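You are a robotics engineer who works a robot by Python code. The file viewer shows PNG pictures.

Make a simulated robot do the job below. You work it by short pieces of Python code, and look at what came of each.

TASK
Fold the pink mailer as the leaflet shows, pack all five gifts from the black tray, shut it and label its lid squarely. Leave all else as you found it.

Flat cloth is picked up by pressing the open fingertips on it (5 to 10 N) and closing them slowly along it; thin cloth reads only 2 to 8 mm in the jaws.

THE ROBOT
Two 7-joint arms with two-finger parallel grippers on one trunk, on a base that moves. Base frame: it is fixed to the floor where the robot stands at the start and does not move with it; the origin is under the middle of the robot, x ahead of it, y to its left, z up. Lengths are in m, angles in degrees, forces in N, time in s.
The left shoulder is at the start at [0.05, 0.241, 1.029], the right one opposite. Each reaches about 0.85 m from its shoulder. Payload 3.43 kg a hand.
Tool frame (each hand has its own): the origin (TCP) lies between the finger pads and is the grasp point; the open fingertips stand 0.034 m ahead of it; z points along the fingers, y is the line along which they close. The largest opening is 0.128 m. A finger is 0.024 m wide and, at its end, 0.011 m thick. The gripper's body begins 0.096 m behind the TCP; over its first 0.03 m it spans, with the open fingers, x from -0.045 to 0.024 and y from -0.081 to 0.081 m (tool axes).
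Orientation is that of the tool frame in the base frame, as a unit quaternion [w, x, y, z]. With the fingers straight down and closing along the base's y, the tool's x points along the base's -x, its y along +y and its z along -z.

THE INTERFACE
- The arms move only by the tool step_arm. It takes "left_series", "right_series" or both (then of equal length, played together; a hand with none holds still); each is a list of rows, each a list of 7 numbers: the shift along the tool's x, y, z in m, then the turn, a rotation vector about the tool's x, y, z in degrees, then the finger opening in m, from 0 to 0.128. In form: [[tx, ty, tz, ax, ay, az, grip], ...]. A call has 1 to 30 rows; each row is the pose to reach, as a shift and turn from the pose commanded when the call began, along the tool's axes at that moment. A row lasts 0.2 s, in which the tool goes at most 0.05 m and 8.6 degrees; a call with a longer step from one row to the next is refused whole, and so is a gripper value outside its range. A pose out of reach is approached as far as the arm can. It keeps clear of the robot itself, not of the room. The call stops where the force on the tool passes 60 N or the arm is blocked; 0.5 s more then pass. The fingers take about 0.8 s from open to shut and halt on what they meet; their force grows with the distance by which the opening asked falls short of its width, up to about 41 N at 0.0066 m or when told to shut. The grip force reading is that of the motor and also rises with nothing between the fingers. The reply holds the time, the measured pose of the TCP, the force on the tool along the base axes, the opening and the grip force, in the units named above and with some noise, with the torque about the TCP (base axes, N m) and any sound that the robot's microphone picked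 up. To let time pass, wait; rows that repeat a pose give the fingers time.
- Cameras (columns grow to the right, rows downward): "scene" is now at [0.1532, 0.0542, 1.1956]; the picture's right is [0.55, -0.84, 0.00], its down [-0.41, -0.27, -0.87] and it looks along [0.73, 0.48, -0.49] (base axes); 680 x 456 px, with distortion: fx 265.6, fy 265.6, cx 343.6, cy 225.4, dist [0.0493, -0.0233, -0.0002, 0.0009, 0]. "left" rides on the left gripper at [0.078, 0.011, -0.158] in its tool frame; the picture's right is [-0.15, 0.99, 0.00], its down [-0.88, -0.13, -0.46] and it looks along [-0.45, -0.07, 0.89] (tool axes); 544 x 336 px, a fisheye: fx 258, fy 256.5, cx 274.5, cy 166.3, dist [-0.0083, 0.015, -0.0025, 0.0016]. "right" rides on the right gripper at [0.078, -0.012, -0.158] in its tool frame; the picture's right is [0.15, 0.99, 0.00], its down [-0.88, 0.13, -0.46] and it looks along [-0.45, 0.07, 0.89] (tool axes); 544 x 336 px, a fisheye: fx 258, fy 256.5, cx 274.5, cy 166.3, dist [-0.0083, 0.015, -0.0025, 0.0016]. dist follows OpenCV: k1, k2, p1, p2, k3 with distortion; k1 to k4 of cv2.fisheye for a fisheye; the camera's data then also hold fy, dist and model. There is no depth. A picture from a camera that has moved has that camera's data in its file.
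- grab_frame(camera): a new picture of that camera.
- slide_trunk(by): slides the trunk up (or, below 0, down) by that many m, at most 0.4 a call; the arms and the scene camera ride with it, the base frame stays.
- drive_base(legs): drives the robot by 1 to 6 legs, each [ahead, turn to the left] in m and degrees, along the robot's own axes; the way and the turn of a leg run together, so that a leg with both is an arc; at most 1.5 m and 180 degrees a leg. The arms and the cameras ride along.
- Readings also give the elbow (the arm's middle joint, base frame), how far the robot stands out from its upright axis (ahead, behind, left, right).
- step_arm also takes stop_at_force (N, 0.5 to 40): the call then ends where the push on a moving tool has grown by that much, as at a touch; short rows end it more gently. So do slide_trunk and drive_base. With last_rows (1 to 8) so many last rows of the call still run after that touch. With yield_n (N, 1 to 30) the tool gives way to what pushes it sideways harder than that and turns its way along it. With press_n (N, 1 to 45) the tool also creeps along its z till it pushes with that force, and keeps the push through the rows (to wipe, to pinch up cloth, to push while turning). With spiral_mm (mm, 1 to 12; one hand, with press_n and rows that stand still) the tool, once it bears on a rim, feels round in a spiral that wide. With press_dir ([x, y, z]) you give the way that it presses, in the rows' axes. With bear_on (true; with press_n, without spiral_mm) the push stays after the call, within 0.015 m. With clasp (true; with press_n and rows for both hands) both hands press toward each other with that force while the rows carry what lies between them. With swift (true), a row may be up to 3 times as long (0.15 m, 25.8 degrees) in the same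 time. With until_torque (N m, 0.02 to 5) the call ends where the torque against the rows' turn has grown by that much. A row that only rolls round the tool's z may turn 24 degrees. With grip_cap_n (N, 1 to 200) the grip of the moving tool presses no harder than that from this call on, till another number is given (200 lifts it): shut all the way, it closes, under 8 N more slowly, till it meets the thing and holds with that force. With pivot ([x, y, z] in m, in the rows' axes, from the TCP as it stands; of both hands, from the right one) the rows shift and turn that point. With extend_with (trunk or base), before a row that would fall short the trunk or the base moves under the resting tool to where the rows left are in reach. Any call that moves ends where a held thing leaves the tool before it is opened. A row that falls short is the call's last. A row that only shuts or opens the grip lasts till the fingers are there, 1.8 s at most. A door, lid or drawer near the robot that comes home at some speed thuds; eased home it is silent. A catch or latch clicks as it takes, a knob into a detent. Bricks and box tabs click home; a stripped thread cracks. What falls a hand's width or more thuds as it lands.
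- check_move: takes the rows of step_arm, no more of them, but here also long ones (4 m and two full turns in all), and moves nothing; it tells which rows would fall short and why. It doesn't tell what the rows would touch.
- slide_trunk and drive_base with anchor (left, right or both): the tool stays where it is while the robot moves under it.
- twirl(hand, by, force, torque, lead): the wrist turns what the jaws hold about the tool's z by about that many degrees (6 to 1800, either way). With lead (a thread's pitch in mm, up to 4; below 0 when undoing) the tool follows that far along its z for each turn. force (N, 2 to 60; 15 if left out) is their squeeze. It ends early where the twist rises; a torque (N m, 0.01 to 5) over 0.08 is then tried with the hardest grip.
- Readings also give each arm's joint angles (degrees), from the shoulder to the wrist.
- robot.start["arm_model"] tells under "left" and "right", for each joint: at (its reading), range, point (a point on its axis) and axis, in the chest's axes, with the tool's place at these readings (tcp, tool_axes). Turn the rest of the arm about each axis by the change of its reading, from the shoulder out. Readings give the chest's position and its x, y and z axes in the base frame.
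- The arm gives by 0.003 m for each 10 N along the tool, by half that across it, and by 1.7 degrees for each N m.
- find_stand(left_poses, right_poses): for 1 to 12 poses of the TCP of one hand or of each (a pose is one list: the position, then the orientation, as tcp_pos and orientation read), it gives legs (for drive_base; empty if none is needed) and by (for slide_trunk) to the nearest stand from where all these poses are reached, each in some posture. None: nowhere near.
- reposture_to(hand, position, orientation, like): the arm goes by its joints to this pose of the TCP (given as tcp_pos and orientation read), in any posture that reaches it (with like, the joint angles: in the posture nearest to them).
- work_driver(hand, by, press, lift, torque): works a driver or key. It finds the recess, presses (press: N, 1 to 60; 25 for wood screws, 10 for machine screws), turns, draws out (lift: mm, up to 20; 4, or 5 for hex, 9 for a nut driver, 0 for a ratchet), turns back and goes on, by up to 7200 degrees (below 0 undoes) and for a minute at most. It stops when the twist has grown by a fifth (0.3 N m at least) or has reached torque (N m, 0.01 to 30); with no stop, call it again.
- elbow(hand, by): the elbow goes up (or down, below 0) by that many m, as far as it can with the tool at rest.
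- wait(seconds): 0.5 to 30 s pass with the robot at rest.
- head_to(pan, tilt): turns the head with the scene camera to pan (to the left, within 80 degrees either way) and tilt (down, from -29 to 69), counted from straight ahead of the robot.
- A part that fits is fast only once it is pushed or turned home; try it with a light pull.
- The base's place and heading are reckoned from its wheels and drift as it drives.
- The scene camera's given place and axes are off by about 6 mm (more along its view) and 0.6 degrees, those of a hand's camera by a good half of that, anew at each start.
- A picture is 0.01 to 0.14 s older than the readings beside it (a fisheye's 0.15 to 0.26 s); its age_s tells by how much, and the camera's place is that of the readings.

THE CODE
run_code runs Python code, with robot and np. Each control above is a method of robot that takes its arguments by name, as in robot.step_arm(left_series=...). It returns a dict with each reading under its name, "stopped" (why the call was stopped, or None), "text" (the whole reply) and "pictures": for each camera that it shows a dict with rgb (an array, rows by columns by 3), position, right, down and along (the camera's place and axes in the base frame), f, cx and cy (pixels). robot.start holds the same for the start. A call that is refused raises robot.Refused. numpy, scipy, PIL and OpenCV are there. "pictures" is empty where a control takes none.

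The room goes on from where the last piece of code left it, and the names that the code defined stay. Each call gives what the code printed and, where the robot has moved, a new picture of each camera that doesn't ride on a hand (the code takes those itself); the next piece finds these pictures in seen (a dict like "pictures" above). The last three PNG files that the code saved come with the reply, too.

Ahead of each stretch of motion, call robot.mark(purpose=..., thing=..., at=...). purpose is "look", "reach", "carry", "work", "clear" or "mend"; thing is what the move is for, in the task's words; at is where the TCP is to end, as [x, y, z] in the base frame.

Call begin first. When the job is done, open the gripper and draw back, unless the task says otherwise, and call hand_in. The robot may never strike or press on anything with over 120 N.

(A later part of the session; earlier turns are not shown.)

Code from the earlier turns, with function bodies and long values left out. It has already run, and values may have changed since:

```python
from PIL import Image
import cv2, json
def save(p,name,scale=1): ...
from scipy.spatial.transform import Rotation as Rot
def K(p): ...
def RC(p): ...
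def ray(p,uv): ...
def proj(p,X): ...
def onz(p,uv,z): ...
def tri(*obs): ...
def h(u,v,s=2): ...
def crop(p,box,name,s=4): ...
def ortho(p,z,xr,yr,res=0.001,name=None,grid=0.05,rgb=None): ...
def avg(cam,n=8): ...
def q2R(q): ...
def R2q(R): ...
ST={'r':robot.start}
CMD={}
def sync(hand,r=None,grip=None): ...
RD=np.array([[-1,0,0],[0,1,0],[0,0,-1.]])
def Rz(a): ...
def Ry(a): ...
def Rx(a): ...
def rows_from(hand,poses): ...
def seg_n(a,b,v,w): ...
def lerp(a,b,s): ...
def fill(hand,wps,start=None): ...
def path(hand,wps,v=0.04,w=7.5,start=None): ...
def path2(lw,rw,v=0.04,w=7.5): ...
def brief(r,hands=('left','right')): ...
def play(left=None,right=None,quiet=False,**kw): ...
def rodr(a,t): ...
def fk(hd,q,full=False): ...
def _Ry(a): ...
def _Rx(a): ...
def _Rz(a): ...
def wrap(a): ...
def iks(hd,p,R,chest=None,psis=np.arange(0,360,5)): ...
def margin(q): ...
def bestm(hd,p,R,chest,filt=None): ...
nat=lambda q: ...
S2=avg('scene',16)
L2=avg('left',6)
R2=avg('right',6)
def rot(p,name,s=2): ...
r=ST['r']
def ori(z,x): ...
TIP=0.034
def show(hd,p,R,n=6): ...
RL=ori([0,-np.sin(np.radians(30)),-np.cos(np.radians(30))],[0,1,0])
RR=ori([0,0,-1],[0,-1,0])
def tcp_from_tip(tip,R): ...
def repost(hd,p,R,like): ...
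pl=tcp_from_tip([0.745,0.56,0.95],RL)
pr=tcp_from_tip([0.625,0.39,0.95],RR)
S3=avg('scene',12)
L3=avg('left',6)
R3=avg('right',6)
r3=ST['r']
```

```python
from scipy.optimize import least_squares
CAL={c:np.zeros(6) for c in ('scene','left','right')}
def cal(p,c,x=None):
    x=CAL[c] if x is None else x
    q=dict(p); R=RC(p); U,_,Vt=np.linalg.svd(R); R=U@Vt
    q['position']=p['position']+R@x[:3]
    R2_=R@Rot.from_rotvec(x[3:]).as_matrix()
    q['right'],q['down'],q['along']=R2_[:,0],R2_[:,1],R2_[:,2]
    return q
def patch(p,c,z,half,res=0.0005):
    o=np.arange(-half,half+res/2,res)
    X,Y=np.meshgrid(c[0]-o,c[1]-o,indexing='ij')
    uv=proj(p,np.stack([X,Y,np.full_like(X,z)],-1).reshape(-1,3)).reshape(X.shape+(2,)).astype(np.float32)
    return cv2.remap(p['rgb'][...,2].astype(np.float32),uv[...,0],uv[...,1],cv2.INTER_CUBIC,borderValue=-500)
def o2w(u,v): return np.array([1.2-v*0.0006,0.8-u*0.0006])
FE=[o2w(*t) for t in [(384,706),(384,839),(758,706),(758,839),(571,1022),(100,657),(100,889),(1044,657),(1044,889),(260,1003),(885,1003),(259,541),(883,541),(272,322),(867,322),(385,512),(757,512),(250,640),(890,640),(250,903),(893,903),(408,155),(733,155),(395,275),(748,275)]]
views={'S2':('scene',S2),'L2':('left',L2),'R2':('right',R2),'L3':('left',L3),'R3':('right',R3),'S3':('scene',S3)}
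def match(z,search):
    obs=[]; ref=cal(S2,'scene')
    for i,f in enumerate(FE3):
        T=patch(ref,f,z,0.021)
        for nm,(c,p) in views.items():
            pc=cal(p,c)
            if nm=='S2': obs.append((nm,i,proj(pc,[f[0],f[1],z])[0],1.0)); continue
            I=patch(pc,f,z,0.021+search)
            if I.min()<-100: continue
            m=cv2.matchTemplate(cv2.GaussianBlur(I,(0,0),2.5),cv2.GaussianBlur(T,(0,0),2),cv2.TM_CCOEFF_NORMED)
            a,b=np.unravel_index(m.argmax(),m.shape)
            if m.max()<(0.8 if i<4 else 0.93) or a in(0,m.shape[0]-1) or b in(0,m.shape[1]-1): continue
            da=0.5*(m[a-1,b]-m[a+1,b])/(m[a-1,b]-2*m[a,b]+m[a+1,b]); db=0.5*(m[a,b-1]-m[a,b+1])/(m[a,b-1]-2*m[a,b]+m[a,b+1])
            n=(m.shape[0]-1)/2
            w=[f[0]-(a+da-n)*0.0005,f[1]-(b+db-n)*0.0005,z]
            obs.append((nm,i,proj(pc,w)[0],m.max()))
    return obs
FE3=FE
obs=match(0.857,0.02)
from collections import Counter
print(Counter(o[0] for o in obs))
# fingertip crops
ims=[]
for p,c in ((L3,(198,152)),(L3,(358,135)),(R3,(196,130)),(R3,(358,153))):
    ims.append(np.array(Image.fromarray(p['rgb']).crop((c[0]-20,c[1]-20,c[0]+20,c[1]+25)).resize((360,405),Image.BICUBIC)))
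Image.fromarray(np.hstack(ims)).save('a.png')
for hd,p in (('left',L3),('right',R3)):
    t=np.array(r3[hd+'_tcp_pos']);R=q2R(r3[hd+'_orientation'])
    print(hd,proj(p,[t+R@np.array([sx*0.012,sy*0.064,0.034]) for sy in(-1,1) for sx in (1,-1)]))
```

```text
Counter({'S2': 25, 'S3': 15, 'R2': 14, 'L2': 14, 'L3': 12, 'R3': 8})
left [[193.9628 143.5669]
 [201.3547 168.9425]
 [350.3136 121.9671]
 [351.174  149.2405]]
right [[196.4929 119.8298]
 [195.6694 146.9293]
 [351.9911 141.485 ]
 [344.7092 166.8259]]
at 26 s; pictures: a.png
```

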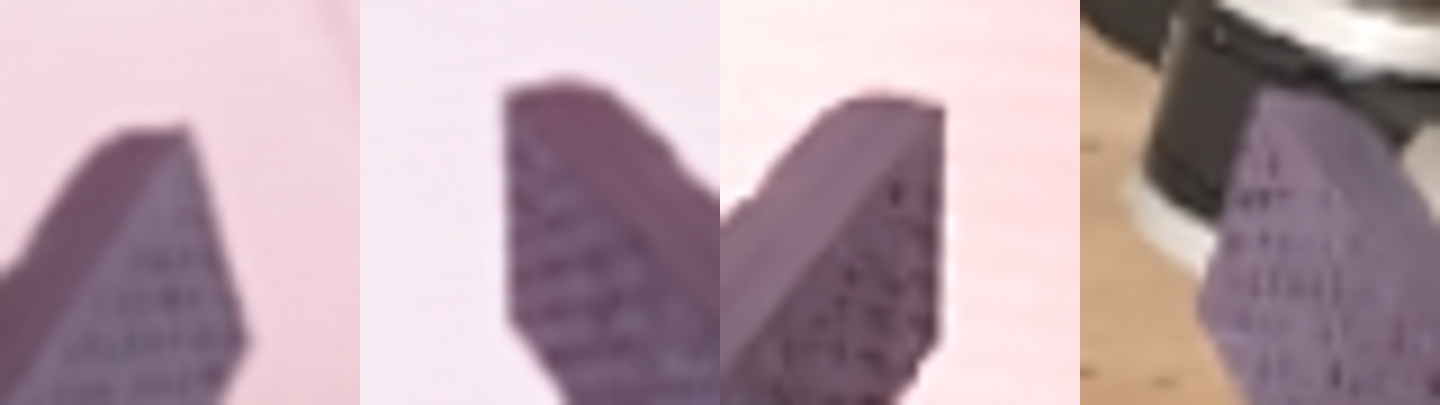

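```python
tipobs={'left':[(198.5,145.2),(205.6,169.6),(353.3,124.8),(353.9,149.9)],'right':[(200.5,121.3),(200.1,147.3),(357.4,142.5),(350.5,167.0)]}
CAMS=('scene','left','right')
def BA(obs,zprior=None,extra=None):
    nF=len(FE); vn=list(views)
    def unpack(x): return {c:x[6*i:6*i+6] for i,c in enumerate(CAMS)},x[18],x[19],x[20:20+2*nF].reshape(-1,2),x[20+2*nF:].reshape(-1,6)
    def res(x):
        C,z,hw,F,V=unpack(x); out=[]
        pv={nm:cal(p,c,C[c]+V[vn.index(nm)]) for nm,(c,p) in views.items()}
        for nm in pv:
            o=[t for t in obs if t[0]==nm]
            if not o: continue
            X=np.c_[F[[t[1] for t in o]],np.full(len(o),z)]
            out+=list(((proj(pv[nm],X)-np.array([t[2] for t in o]))/0.4).ravel())
        for hd,p in (('left',L3),('right',R3)):
            t=np.array(r3[hd+'_tcp_pos']);R=q2R(r3[hd+'_orientation'])
            out+=list(((proj(cal(p,hd,C[hd]),[t+R@np.array([sx*hw,sy*0.064,0.034]) for sy in(-1,1) for sx in (1,-1)])-np.array(tipobs[hd]))/0.7).ravel())
        for c in CAMS:
            k=1 if c=='scene' else 0.55
            out+=list(C[c][:3]/(np.array([0.005,0.005,0.009])*k))+list(C[c][3:]/(np.radians(0.6)*k))
        out+=list((V[:,:3]/0.0005).ravel())+list((V[:,3:]/np.radians(0.1)).ravel())
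        if zprior: out.append((z-zprior)/0.0003)
        if extra: out+=list(extra(C))
        return np.array(out)
    x0=np.r_[np.concatenate([CAL[c] for c in CAMS]),0.857,0.011,np.array(FE3).ravel(),np.zeros(6*len(vn))]
    s=least_squares(res,x0,loss='soft_l1',x_scale=0.001)
    C,z,hw,F,V=unpack(s.x)
    print('cost',s.cost,'z',z,'hw',hw)
    for c in CAMS: print(c,np.round(C[c][:3]*1000,1),np.round(np.degrees(C[c][3:]),2))
    return C,z,F
C,ZB,F=BA(obs); CAL.update(C); FE3=list(F)
obs=match(ZB,0.005); print(Counter(o[0] for o in obs))
C,ZB,F=BA(obs); CAL.update(C); FE3=list(F)
print(F)
ortho(cal(L3,'left'),ZB,(0.55,1.13),(0.14,0.76),0.0005,'a.png')
ortho(cal(R3,'right'),ZB,(0.55,1.13),(0.14,0.76),0.0005,'b.png')
ortho(cal(S2,'scene'),ZB,(0.55,1.13),(0.14,0.76),0.0005,'c.png')
```

```text
cost 29.06015573197005 z 0.8504840327622424 hw 0.011475503253521082
scene [  6.1   3.2 -15.6] [ 0.29  0.31 -0.09]
left [-4.6 -0.6 -2.1] [ 0.11  0.35 -0.03]
right [-4.2 -2.2  0.8] [-0.39 -0.06  0.1 ]
Counter({'S2': 25, 'S3': 15, 'R2': 14, 'L3': 14, 'L2': 14, 'R3': 3})
cost 22.92757104160242 z 0.8498510031579412 hw 0.011450269251378287
scene [  8.6   5.5 -16.3] [0.38 0.18 0.02]
left [-4.3 -0.4 -2.2] [0.18 0.25 0.02]
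right [-5.1 -0.9  1.2] [-0.05  0.12  0.24]
[[0.7798 0.5638]
 [0.6971 0.5636]
 [0.7815 0.3303]
 [0.6957 0.3308]
 [0.5832 0.4478]
 [0.811  0.7413]
 [0.6656 0.7405]
 [0.8108 0.152 ]
 [0.6652 0.1532]
 [0.5946 0.6409]
 [0.5943 0.2522]
 [0.884  0.6418]
 [0.8835 0.2516]
 [1.0213 0.6332]
 [1.022  0.2614]
 [0.903  0.5656]
 [0.9026 0.3296]
 [0.8209 0.6473]
 [0.8215 0.2475]
 [0.656  0.6479]
 [0.6558 0.2467]
 [1.1274 0.5485]
 [1.1272 0.345 ]
 [1.0519 0.5571]
 [1.0524 0.3363]]
at 26 s; pictures: a.png, b.png, c.png
```

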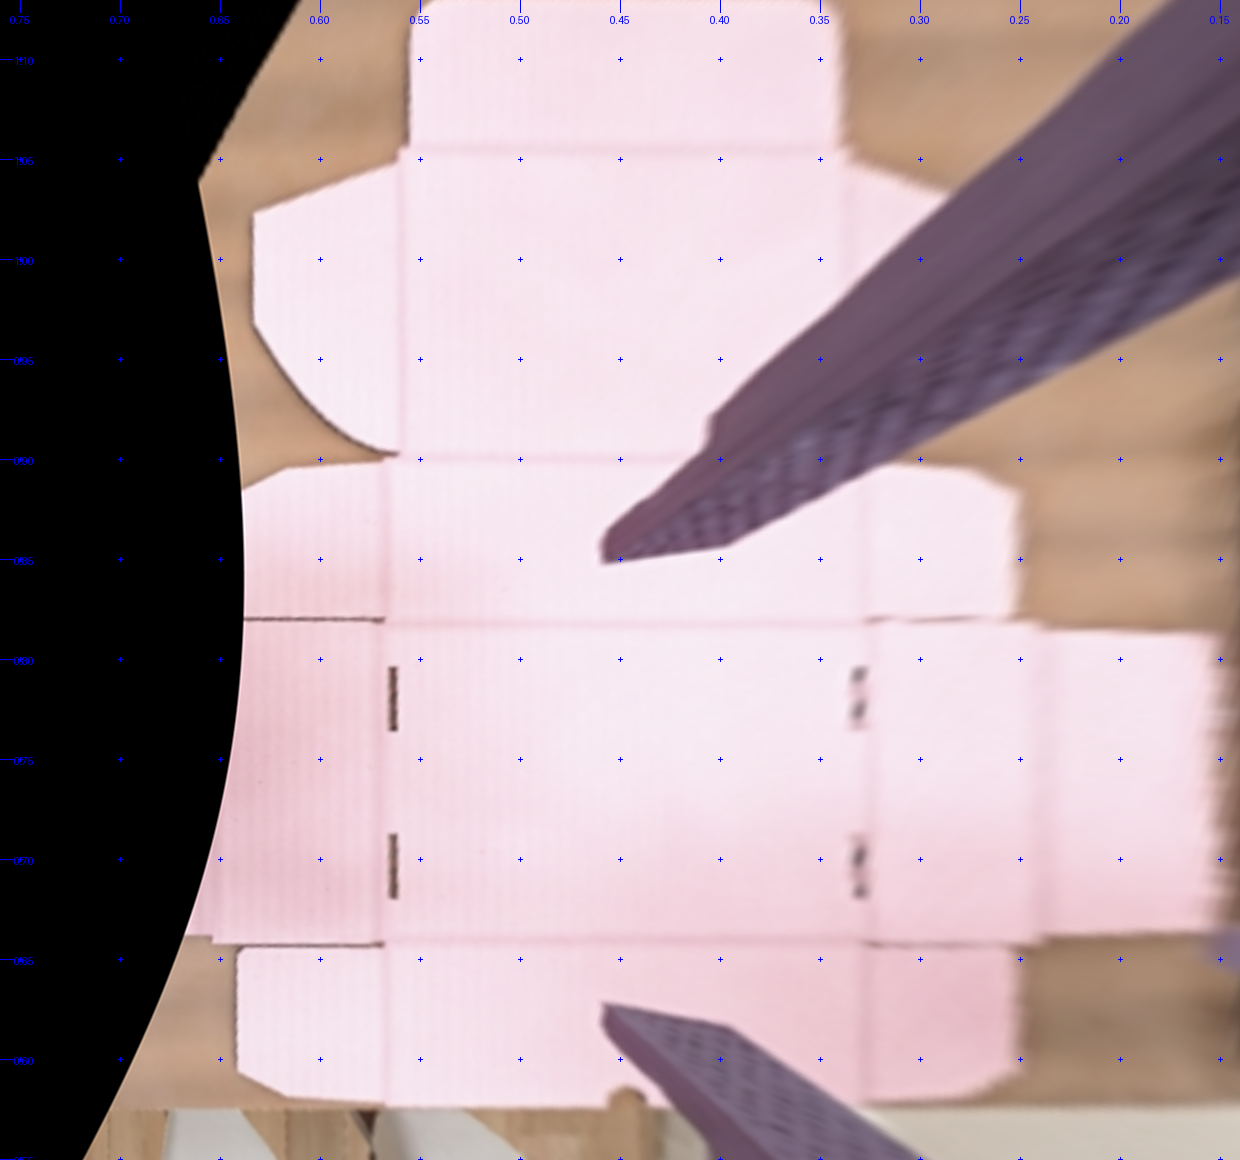

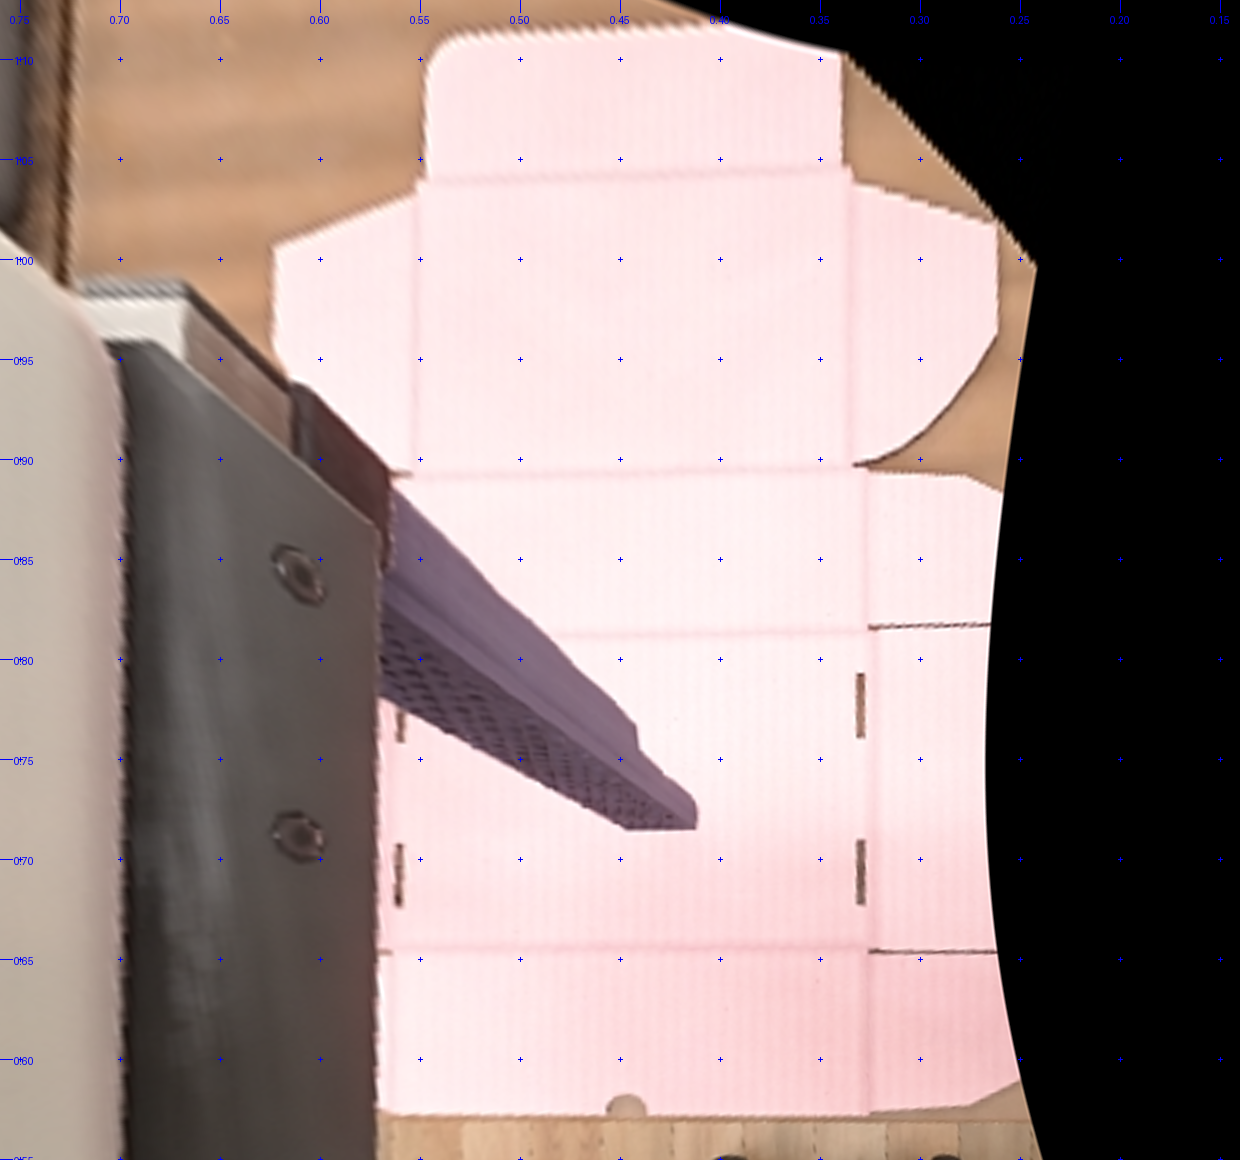

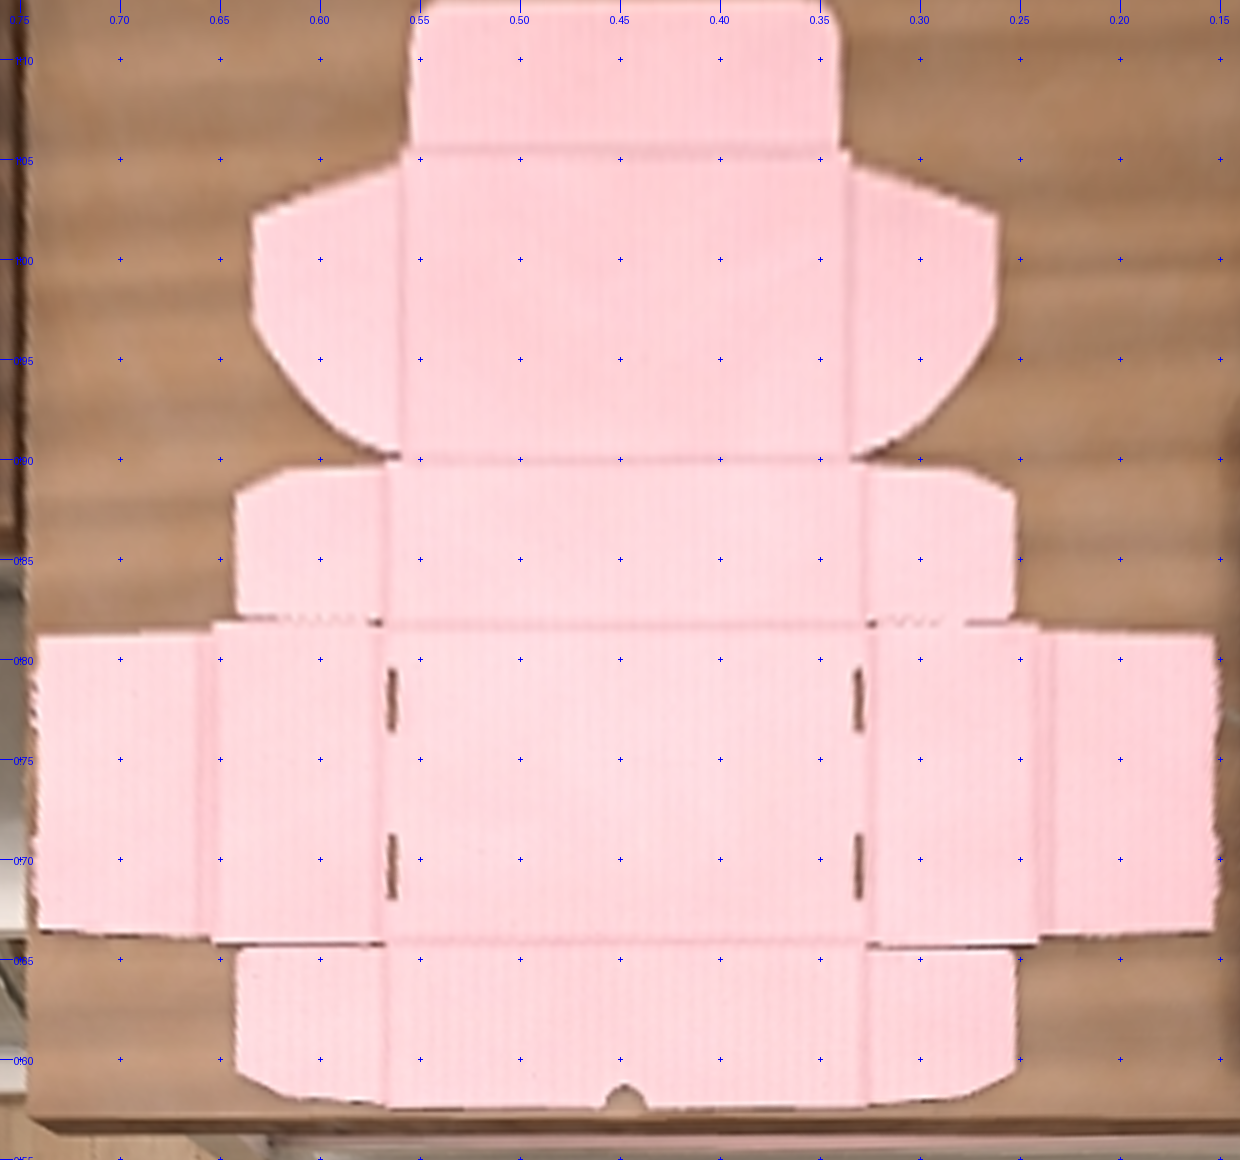

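```python
def tip(hd,r=None):
    r=r or ST['r']; return np.array(r[hd+'_tcp_pos'])+TIP*q2R(r[hd+'_orientation'])[:,2]
p1=tcp_from_tip([0.742,0.495,0.872],RL)
robot.mark(purpose='reach',thing='pink mailer',at=list(p1-[0,0,0.016]))
r=play(left=path('left',[(p1,RL,0.095)],v=0.025))
r=play(left=path('left',[(p1-[0,0,0.026],RL,0.095)],v=0.002),stop_at_force=5)
print(tip('left'), tip('left')[2]-0.0115*0.5)
print(r['text'])
```

```text
left pos [0.7429 0.5103 0.9013] F [0.2, 0.9, 0.5] T [0.03, 0.0, -0.02] w 0.0951 ff 0.1 err [ 0.9 -1.7 -0.1] 0.3
  > left joints allow a turn about the tool's z of: [130.0, -210.0]
  left pos [0.7414 0.5117 0.8883] F [-0.2, -0.9, 2.0] T [0.02, 0.06, -0.02] w 0.0951 ff 0.7 err [0. 0. 0.] 0.0
  > left joints allow a turn about the tool's z of: [130.0, -210.0]
  > stopped in row 10 (left hand): the force on the tool changed by as much as was asked; the commanded pose now lies on the row's line, as far along as the tool got
  STOPPED stopped in row 10 (left hand): the force on the tool changed by as much as was asked; the commanded pose now lies on the row's line, as far along as the tool got
[0.7414 0.4948 0.8588] 0.8530521762008081
clock: 29.6
left_tcp_pos: [0.7414, 0.5117, 0.8883]
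left_orientation: [0.182, 0.685, 0.682, -0.182]
left_force: [-0.2, -0.9, 2.0]
left_torque: [0.02, 0.06, -0.02]
left_width: 0.0951
left_finger_force: 0.7
left_joint angles: [70.3, 37.6, -82.8, 91.9, 94.0, -62.2, -42.5]
left_elbow: [0.5463, 0.8553, 1.1219]
right_tcp_pos: [0.6253, 0.389, 0.9837]
right_orientation: [0.002, 0.707, -0.707, -0.001]
right_force: [-0.2, -0.1, 0.6]
right_torque: [-0.02, 0.03, 0.05]
right_width: 0.1278
right_finger_force: 0.1
right_joint angles: [94.5, 24.8, -92.0, 113.4, 93.9, -88.3, -0.9]
right_elbow: [0.6005, 0.0906, 1.2253]
left joints allow a turn about the tool's z of: [130.0, -210.0]
trunk travel left (down, up): [-0.377, 0.024]
robot x, y, heading: [0.2562, 0.4379, 0.5]
stands out: [0.55, 0.28, 0.48, 0.407]
chest position: [0.2597, 0.4386, 1.2058]
chest axes: [[0.9999, 0.0116, 0.0001], [-0.0116, 0.9999, 0.0], [-0.0001, 0.0, 1.0]]
head pan, tilt: [0.0, 51.9]
stopped in row 10 (left hand): the force on the tool changed by as much as was asked; the commanded pose now lies on the row's line, as far along as the tool got
at 30 s; pictures: scene
```

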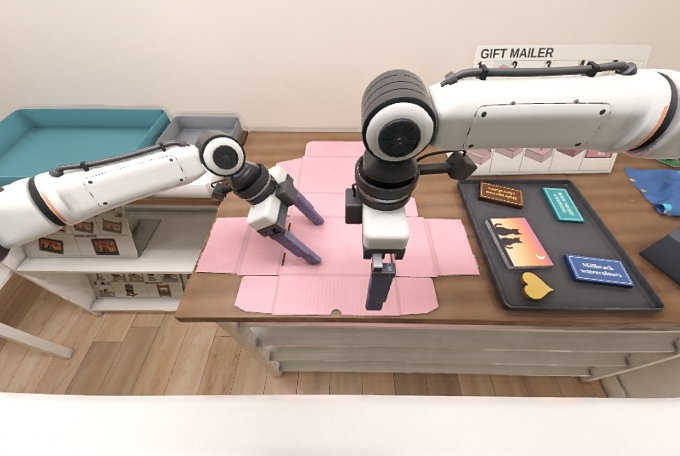

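```python
S4=avg('scene',10);L4=avg('left',6);R4=avg('right',6); r4=ST['r']
views.update({'L4':('left',L4),'R4':('right',R4)})
def match(z,search,half=0.016):
    obs=[]; ref=cal(S2,'scene')
    for i,f in enumerate(FE3):
        hf=0.021 if i<4 else half
        T=patch(ref,f,z,hf)
        for nm,(c,p) in views.items():
            pc=cal(p,c)
            if nm=='S2': obs.append((nm,i,proj(pc,[f[0],f[1],z])[0],1.0)); continue
            I=patch(pc,f,z,hf+search)
            I[I<0]=0
            m=cv2.matchTemplate(cv2.GaussianBlur(I,(0,0),3),cv2.GaussianBlur(T,(0,0),2),cv2.TM_CCOEFF_NORMED)
            a,b=np.unravel_index(m.argmax(),m.shape)
            if m.max()<(0.8 if i<4 else 0.92) or a in(0,m.shape[0]-1) or b in(0,m.shape[1]-1): continue
            sub=I[a:a+T.shape[0],b:b+T.shape[1]]
            if sub.min()<20: continue
            da=0.5*(m[a-1,b]-m[a+1,b])/(m[a-1,b]-2*m[a,b]+m[a+1,b]); db=0.5*(m[a,b-1]-m[a,b+1])/(m[a,b-1]-2*m[a,b]+m[a,b+1])
            n=(m.shape[0]-1)/2
            w=[f[0]-(a+da-n)*0.0005,f[1]-(b+db-n)*0.0005,z]
            obs.append((nm,i,proj(pc,w)[0],m.max()))
    return obs
obs=match(ZB,0.018); print(Counter(o[0] for o in obs))
C,ZB,F=BA(obs,0.8528); CAL.update(C); FE3=list(F)
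obs=match(ZB,0.007); print(Counter(o[0] for o in obs))
C,ZB,F=BA(obs,0.8528); CAL.update(C); FE3=list(F)
for nm,(c,p) in views.items():
    o=[t for t in obs if t[0]==nm]
    if o:
        e=np.array([onz(cal(p,c),t[2],ZB)[0][:2]-F[t[1]] for t in o])*1000
        print(nm,np.round(e.mean(0),1),np.round(e.std(0),1))
print(F)
ortho(cal(R4,'right'),ZB,(0.55,1.13),(0.14,0.76),0.0005,'b.png')
ortho(cal(S2,'scene'),ZB,(0.55,1.15),(0.14,0.76),0.0005,'c.png')
save(L4,'a.png',2)
```

```text
Counter({'S2': 25, 'S3': 18, 'L3': 17, 'L2': 15, 'R2': 14, 'L4': 9, 'R4': 8, 'R3': 7})
cost 73.02661902613221 z 0.8526036848140469 hw 0.01150465950262791
scene [  7.7   3.1 -16.6] [ 0.39  0.13 -0.1 ]
left [-4.8 -0.3 -3.4] [ 0.15  0.39 -0.08]
right [-4.1 -1.9  0.6] [-0.33 -0.01  0.16]
Counter({'S2': 25, 'S3': 19, 'L3': 17, 'L2': 15, 'R2': 14, 'L4': 8, 'R4': 8, 'R3': 3})
cost 41.367409698897376 z 0.8525511146702546 hw 0.011489790506788545
scene [  8.1   3.1 -16.9] [ 0.36  0.13 -0.08]
left [-4.7 -0.2 -3.2] [ 0.15  0.34 -0.06]
right [-4.5 -1.5  0.6] [-0.23  0.06  0.21]
S2 [0.1 0.1] [0.3 0.4]
L2 [-0.4  1.1] [0.7 0.6]
R2 [-0.6 -3. ] [0.8 1.1]
L3 [-0.4  1.9] [0.8 0.9]
R3 [-4.2 -2. ] [0.3 0.1]
S3 [-0.2 -0.2] [0.6 1. ]
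L4 [ 1.2 -2.7] [1.8 1.8]
R4 [1.7 1.1] [0.4 0.3]
[[0.7795 0.5644]
 [0.6989 0.5639]
 [0.7831 0.3316]
 [0.6953 0.3323]
 [0.5852 0.4483]
 [0.8111 0.7423]
 [0.6656 0.7406]
 [0.8119 0.1536]
 [0.6666 0.1546]
 [0.595  0.6404]
 [0.5957 0.2534]
 [0.8841 0.6426]
 [0.883  0.2516]
 [1.0204 0.6332]
 [1.0242 0.2631]
 [0.9031 0.5687]
 [0.903  0.3297]
 [0.8206 0.6475]
 [0.8227 0.2481]
 [0.6558 0.6481]
 [0.656  0.2474]
 [1.1264 0.55  ]
 [1.127  0.3457]
 [1.0515 0.558 ]
 [1.0529 0.3386]]
at 30 s; pictures: b.png, c.png, a.png
```

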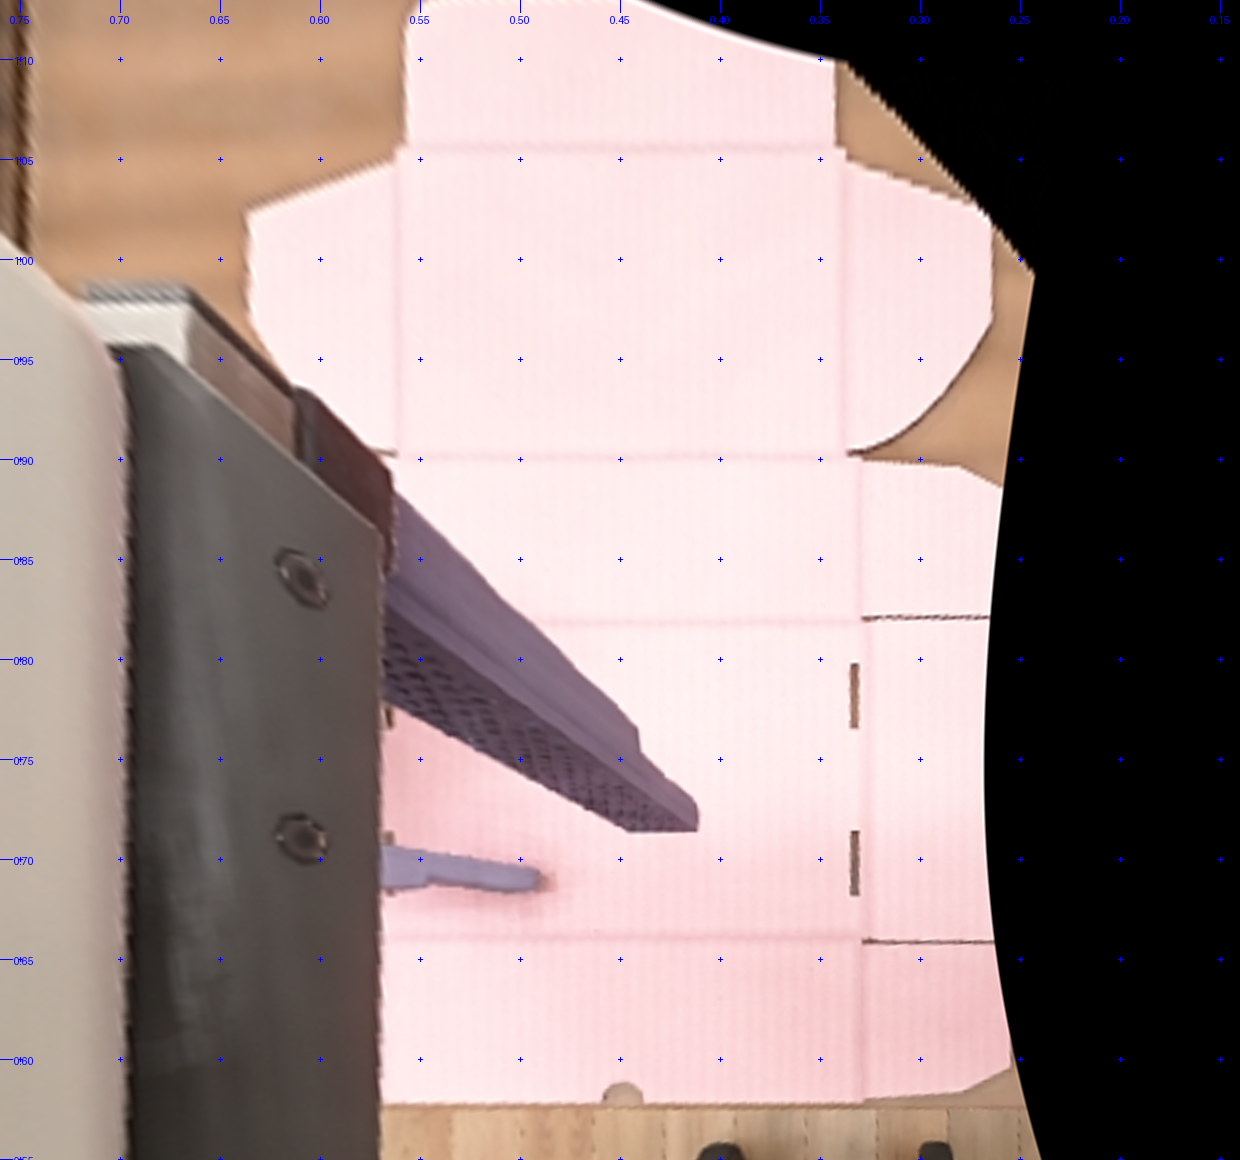

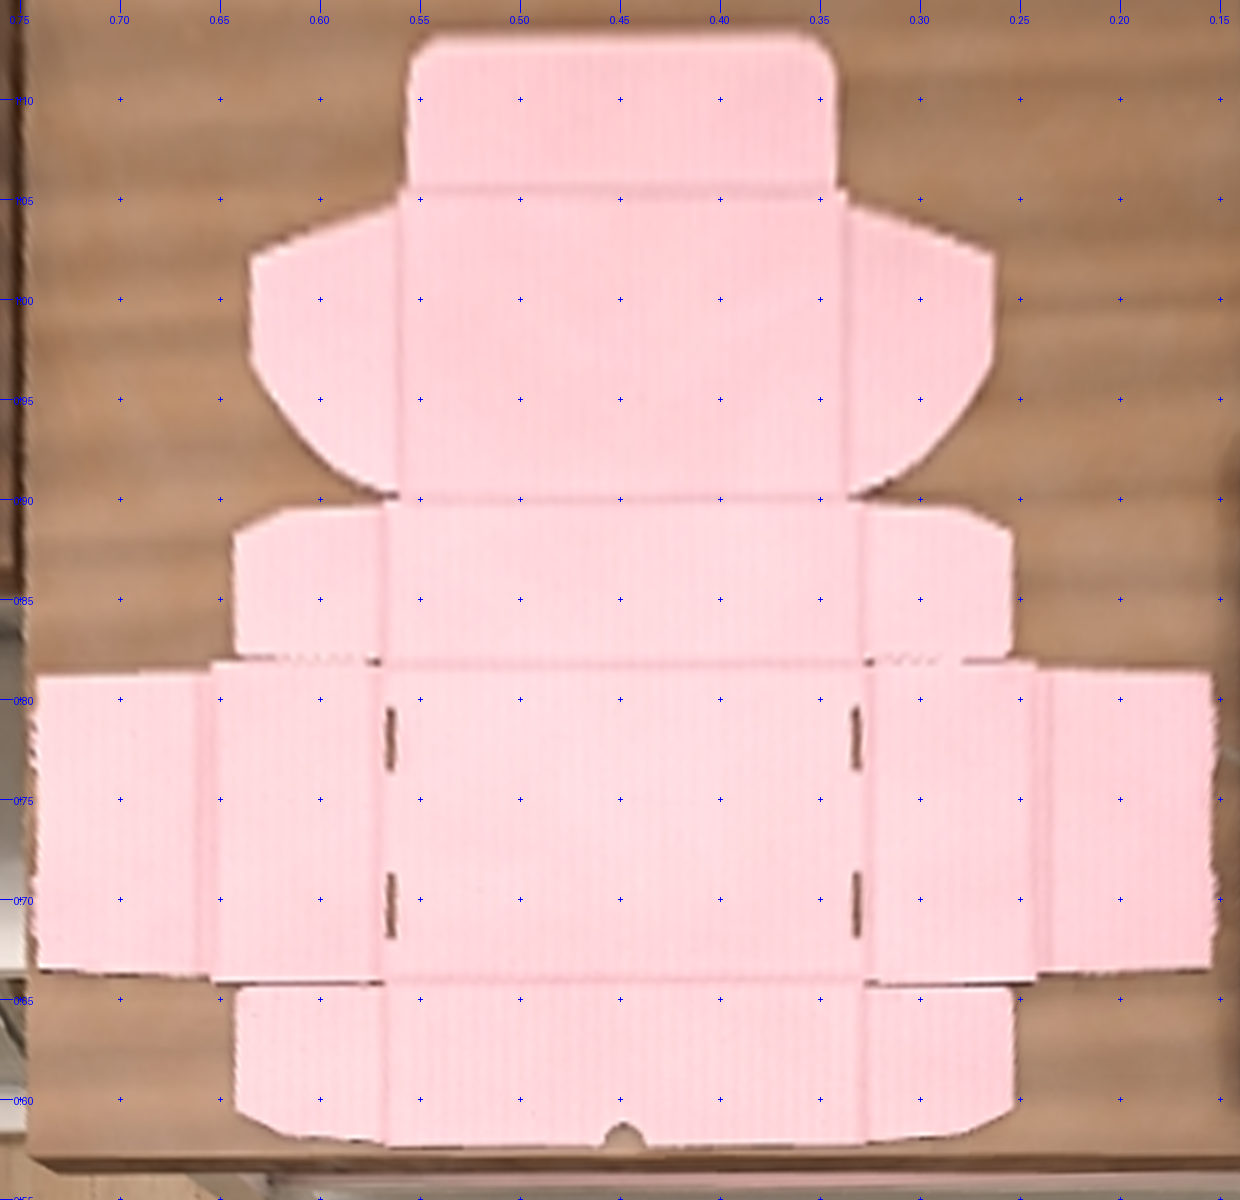

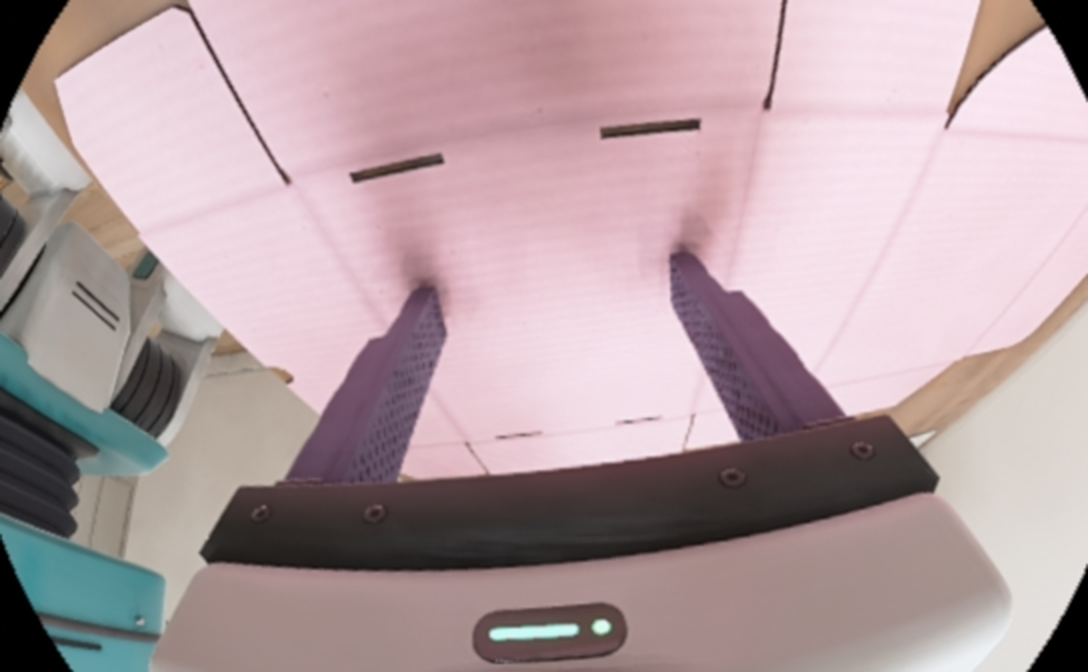

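```python
views.pop('R3');views.pop('L4')
obs=match(ZB,0.007)
C,ZB,F=BA(obs,0.8528); CAL.update(C); FE3=list(F)
for nm,(c,p) in views.items():
    o=[t for t in obs if t[0]==nm]
    if o:
        e=np.array([onz(cal(p,c),t[2],ZB)[0][:2]-F[t[1]] for t in o])*1000
        print(nm,np.round(e.mean(0),1),np.round(e.std(0),1))
print(F[:5])
def look(c,n=6): return cal(avg(c,n),c)
p0=CMD['left'][0].copy()
pe=p0+[-0.02,0.025,-0.0015]
robot.mark(purpose='work',thing='pink mailer',at=list(pe))
r=play(left=path('left',[(p0+[0,0,-0.0015],RL,0.095)],v=0.002)+path('left',[(pe,RL,0.095)],v=0.006,start=(p0+[0,0,-0.0015],RL,0.095))+[(pe,RL,0.095)]*2)
S5=look('scene');R5=look('right')
ortho(R5,ZB,(0.53,1.13),(0.14,0.8),0.0005,'b.png')
ortho(S5,ZB,(0.53,1.15),(0.14,0.8),0.0005,'c.png')
```

```text
cost 22.700442119648923 z 0.8525705279799299 hw 0.011502252343602436
scene [  7.4   2.7 -16.6] [ 0.36  0.13 -0.08]
left [-4.8 -0.5 -3.4] [ 0.07  0.37 -0.  ]
right [-4.7 -1.5  0.6] [-0.23  0.14  0.24]
S2 [0. 0.] [0.3 0.4]
L2 [-0.7  0.7] [0.6 0.5]
R2 [-1.  -2.6] [0.8 0.9]
L3 [-0.5  0.4] [0.4 0.7]
S3 [-0.2 -0. ] [0.6 0.3]
R4 [ 0.2 -0. ] [0.3 0.2]
[[0.7796 0.5653]
 [0.6996 0.5647]
 [0.7842 0.3325]
 [0.6955 0.3333]
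 [0.5863 0.449 ]]
  left pos [0.72   0.5356 0.8896] F [0.5, -0.9, 3.1] T [-0.05, 0.02, 0.04] w 0.095 ff 0.2 err [-1.4 -1.1  2.8] 0.5
  > left_mean force: [1.08, -1.17, 2.97]
  > right_mean force: [-0.01, -0.18, -0.22]
  > left joints allow a turn about the tool's z of: [130.0, -210.0]
at 31 s; pictures: scene, b.png, c.png
```

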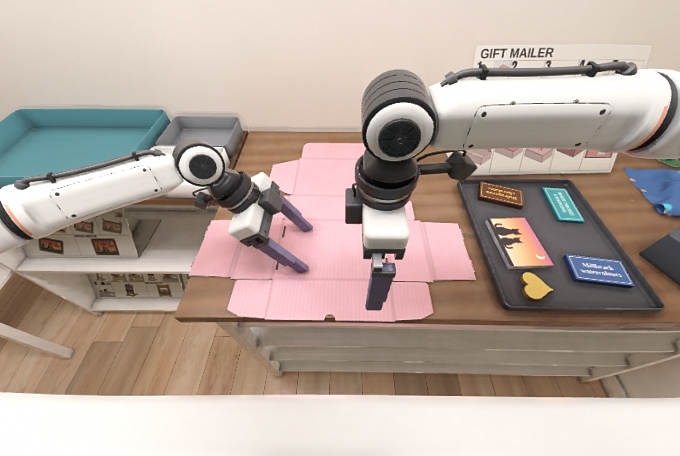

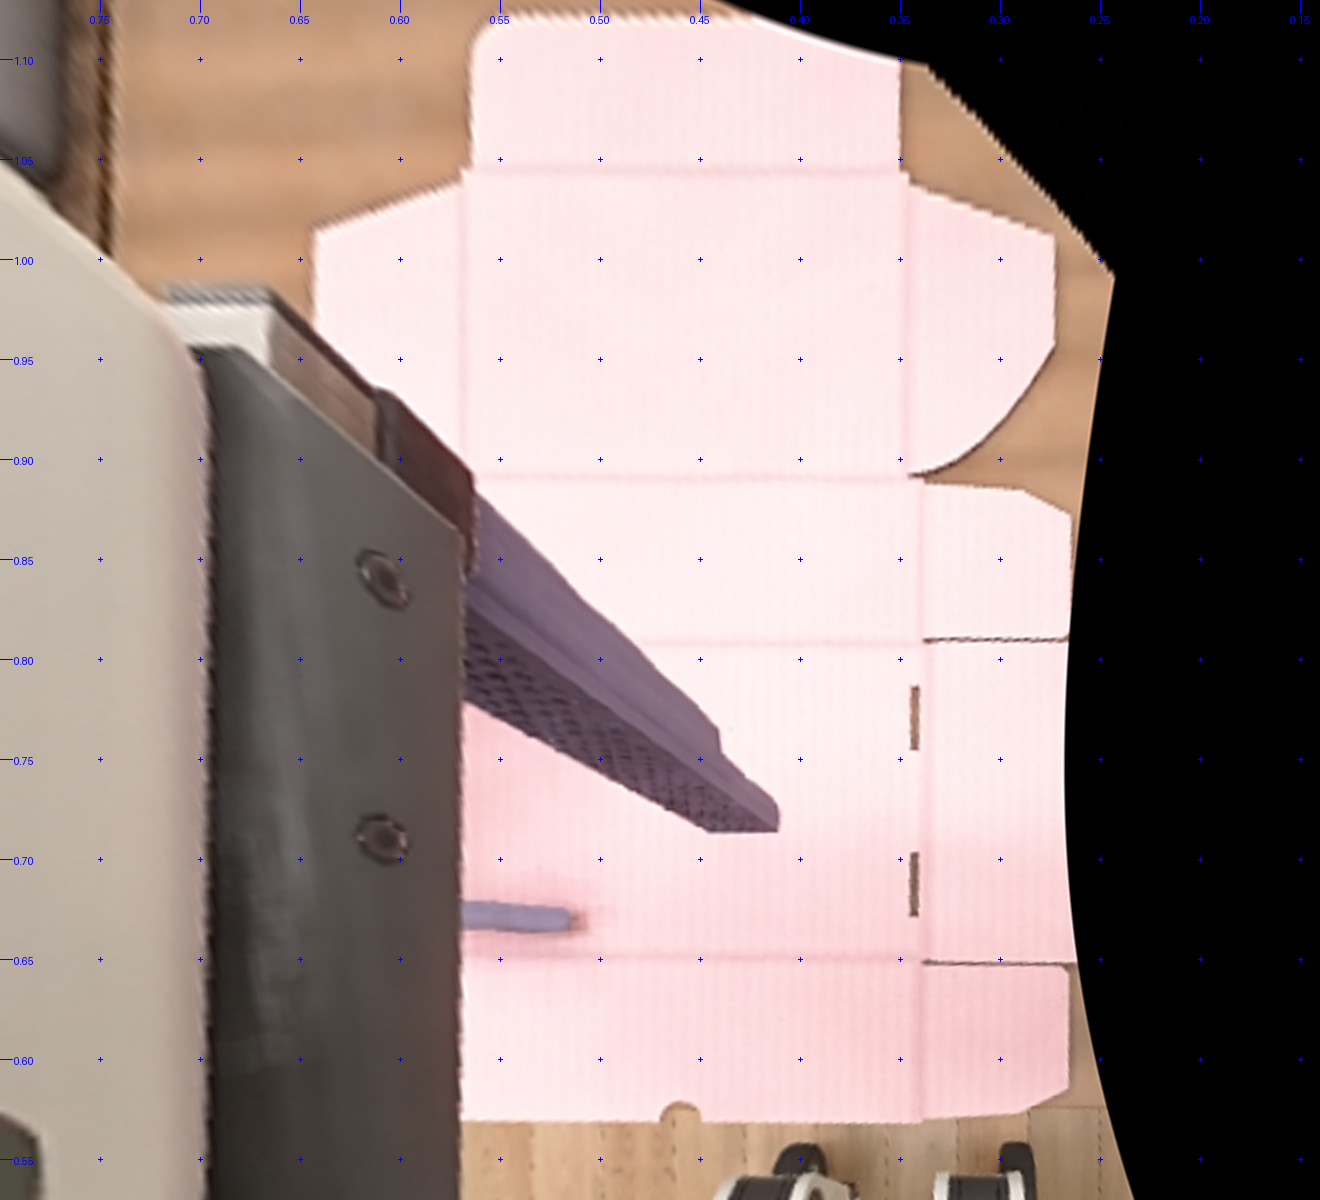

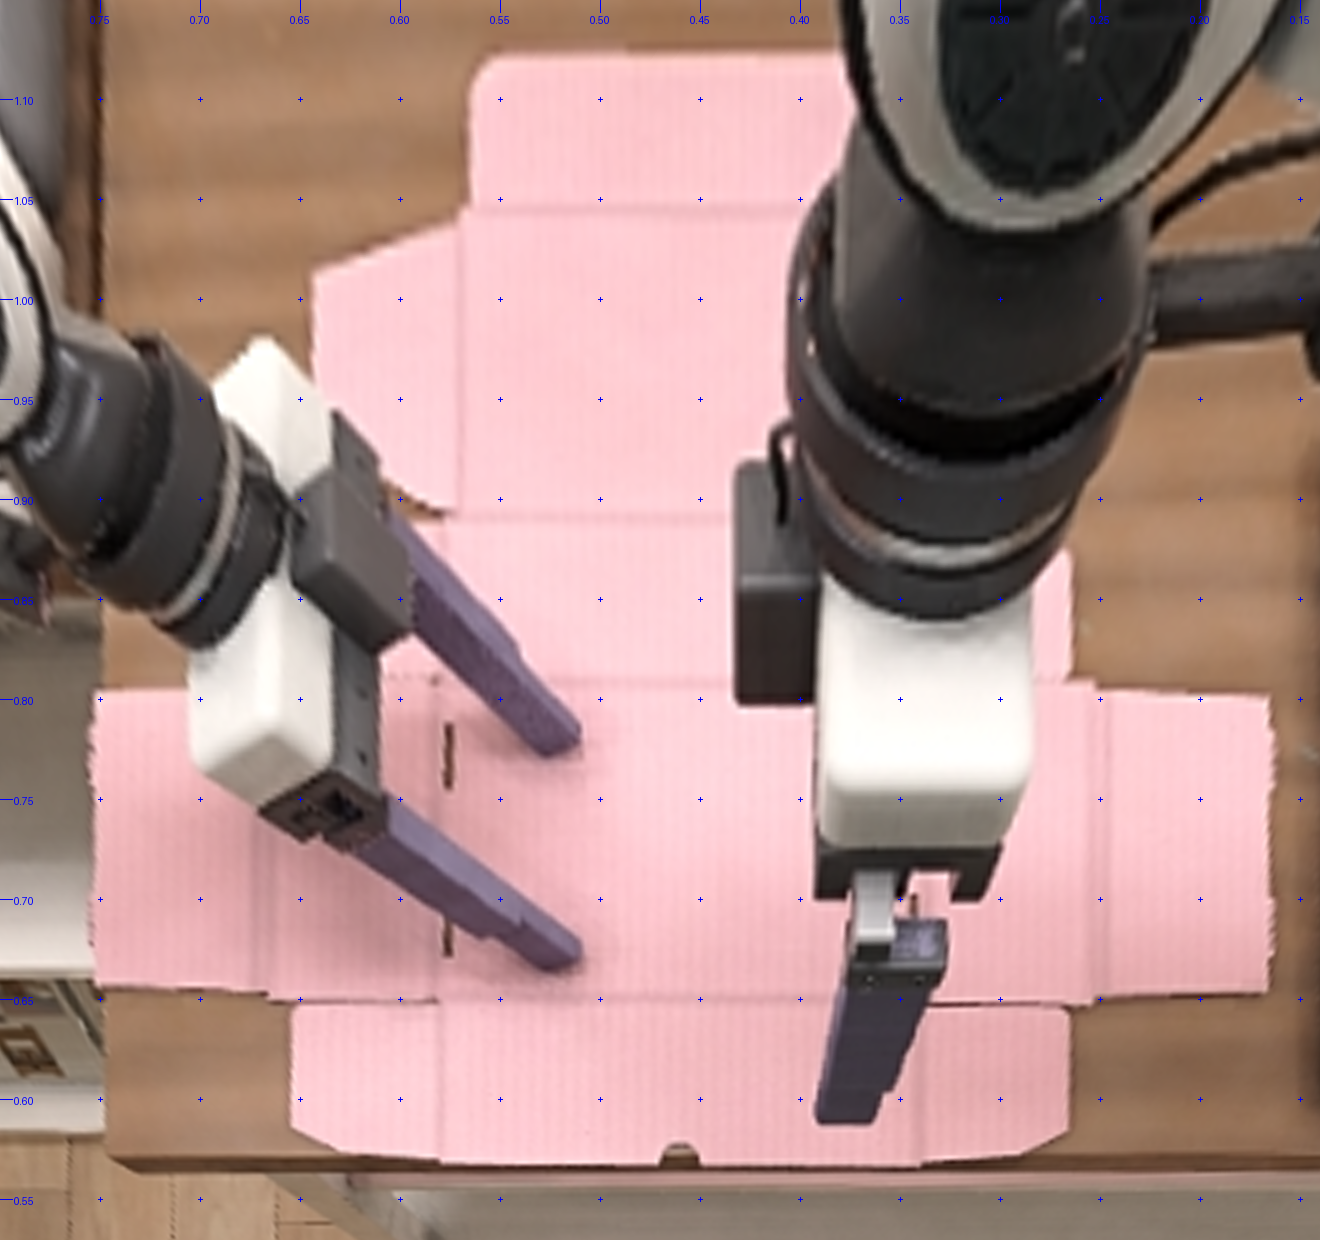

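```python
def pad2tcp(pt,R,g,side): return np.array(pt,float)-R@np.array([0,side*g/2,TIP])
def padpt(hd,side,r=None):
    r=r or ST['r']; return np.array(r[hd+'_tcp_pos'])+q2R(r[hd+'_orientation'])@np.array([0,side*r[hd+'_width']/2,TIP])
def mm(hd,poses):
    return [int(bestm(hd,p[0],p[1],None,lambda q:q[1]<90 and q[5]<0)) for p in poses]
a=np.radians(25); RF=ori([np.sin(a),0,-np.cos(a)],[0,-1,0]); gF=0.05
XC,Z0,HW=0.651,0.851,0.083
def fw(th,d,y=0.415):
    t=np.radians(th); E=np.array([XC-HW*np.cos(t),y,Z0+HW*np.sin(t)])
    if th<65: pt=E+d*np.array([np.sin(a),0,-np.cos(a)])
    else: pt=np.array([XC-(HW-d)*np.cos(t),y,Z0+(HW-d)*np.sin(t)])
    return (pad2tcp(pt,RF,gF,1),RF,gF)
st=fw(0,0.005); pre=(st[0]+[-0.008,0,0.0],RF,gF); up=(pre[0]+[-0.004,0,0.025],RF,gF)
print(mm('right',[up,pre,st,fw(45,0.015),fw(105,0.028)]))
print(robot.check_move(right_series=rows_from('right',[up,pre,st,fw(45,0.015),fw(105,0.028)]))['text'])
```

```text
[10, 12, 13, 14, 24]
every row is in reach
at 31 s; pictures: scene
```

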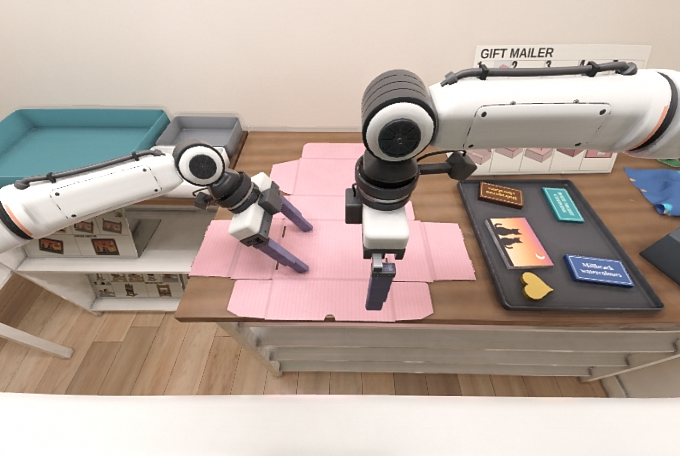

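```python
zh=0.8883
hl=np.array([0.758,0.520,zh])
pl0=CMD['left'][0].copy()
robot.mark(purpose='reach',thing='pink mailer front wall',at=list(pre[0]))
L,R_=path2([(pl0+[0.01,-0.004,0.012],RL,0.08),(hl+[0,0,0.004],RL,0.05),(hl+[0,0,-0.003],RL,0.05)],
           [lerp(CMD['right'],up,0.5),up,pre],v=0.02,w=6)
r=play(left=L+[L[-1]]*2,right=R_+[R_[-1]]*2)
print(padpt('right',1),tip('left'))
S6=look('scene');R6=look('right')
save(S6,'a.png',2);save(R6,'b.png',2)
```

```text
left pos [0.7588 0.5207 0.8887] F [1.2, -1.5, 3.1] T [-0.08, -0.03, -0.05] w 0.0504 ff 0.6 err [0.8 0.7 3.4] 0.5
  right pos [0.5711 0.4133 0.8873] F [-1.0, 0.6, -0.5] T [0.01, 0.0, 0.0] w 0.0494 ff 0.0 err [ 0.7 -1.7 -0.5] 0.3
  > left_mean force: [0.71, -0.86, 3.01]
  > right_mean force: [0.37, -0.15, -0.29]
  > left joints allow a turn about the tool's z of: [120.0, -220.0]
  > right joints allow a turn about the tool's z of: [160.0, -190.0]
[0.563  0.4135 0.8461] [0.7588 0.5034 0.8594]
at 34 s; pictures: scene, a.png, b.png
```

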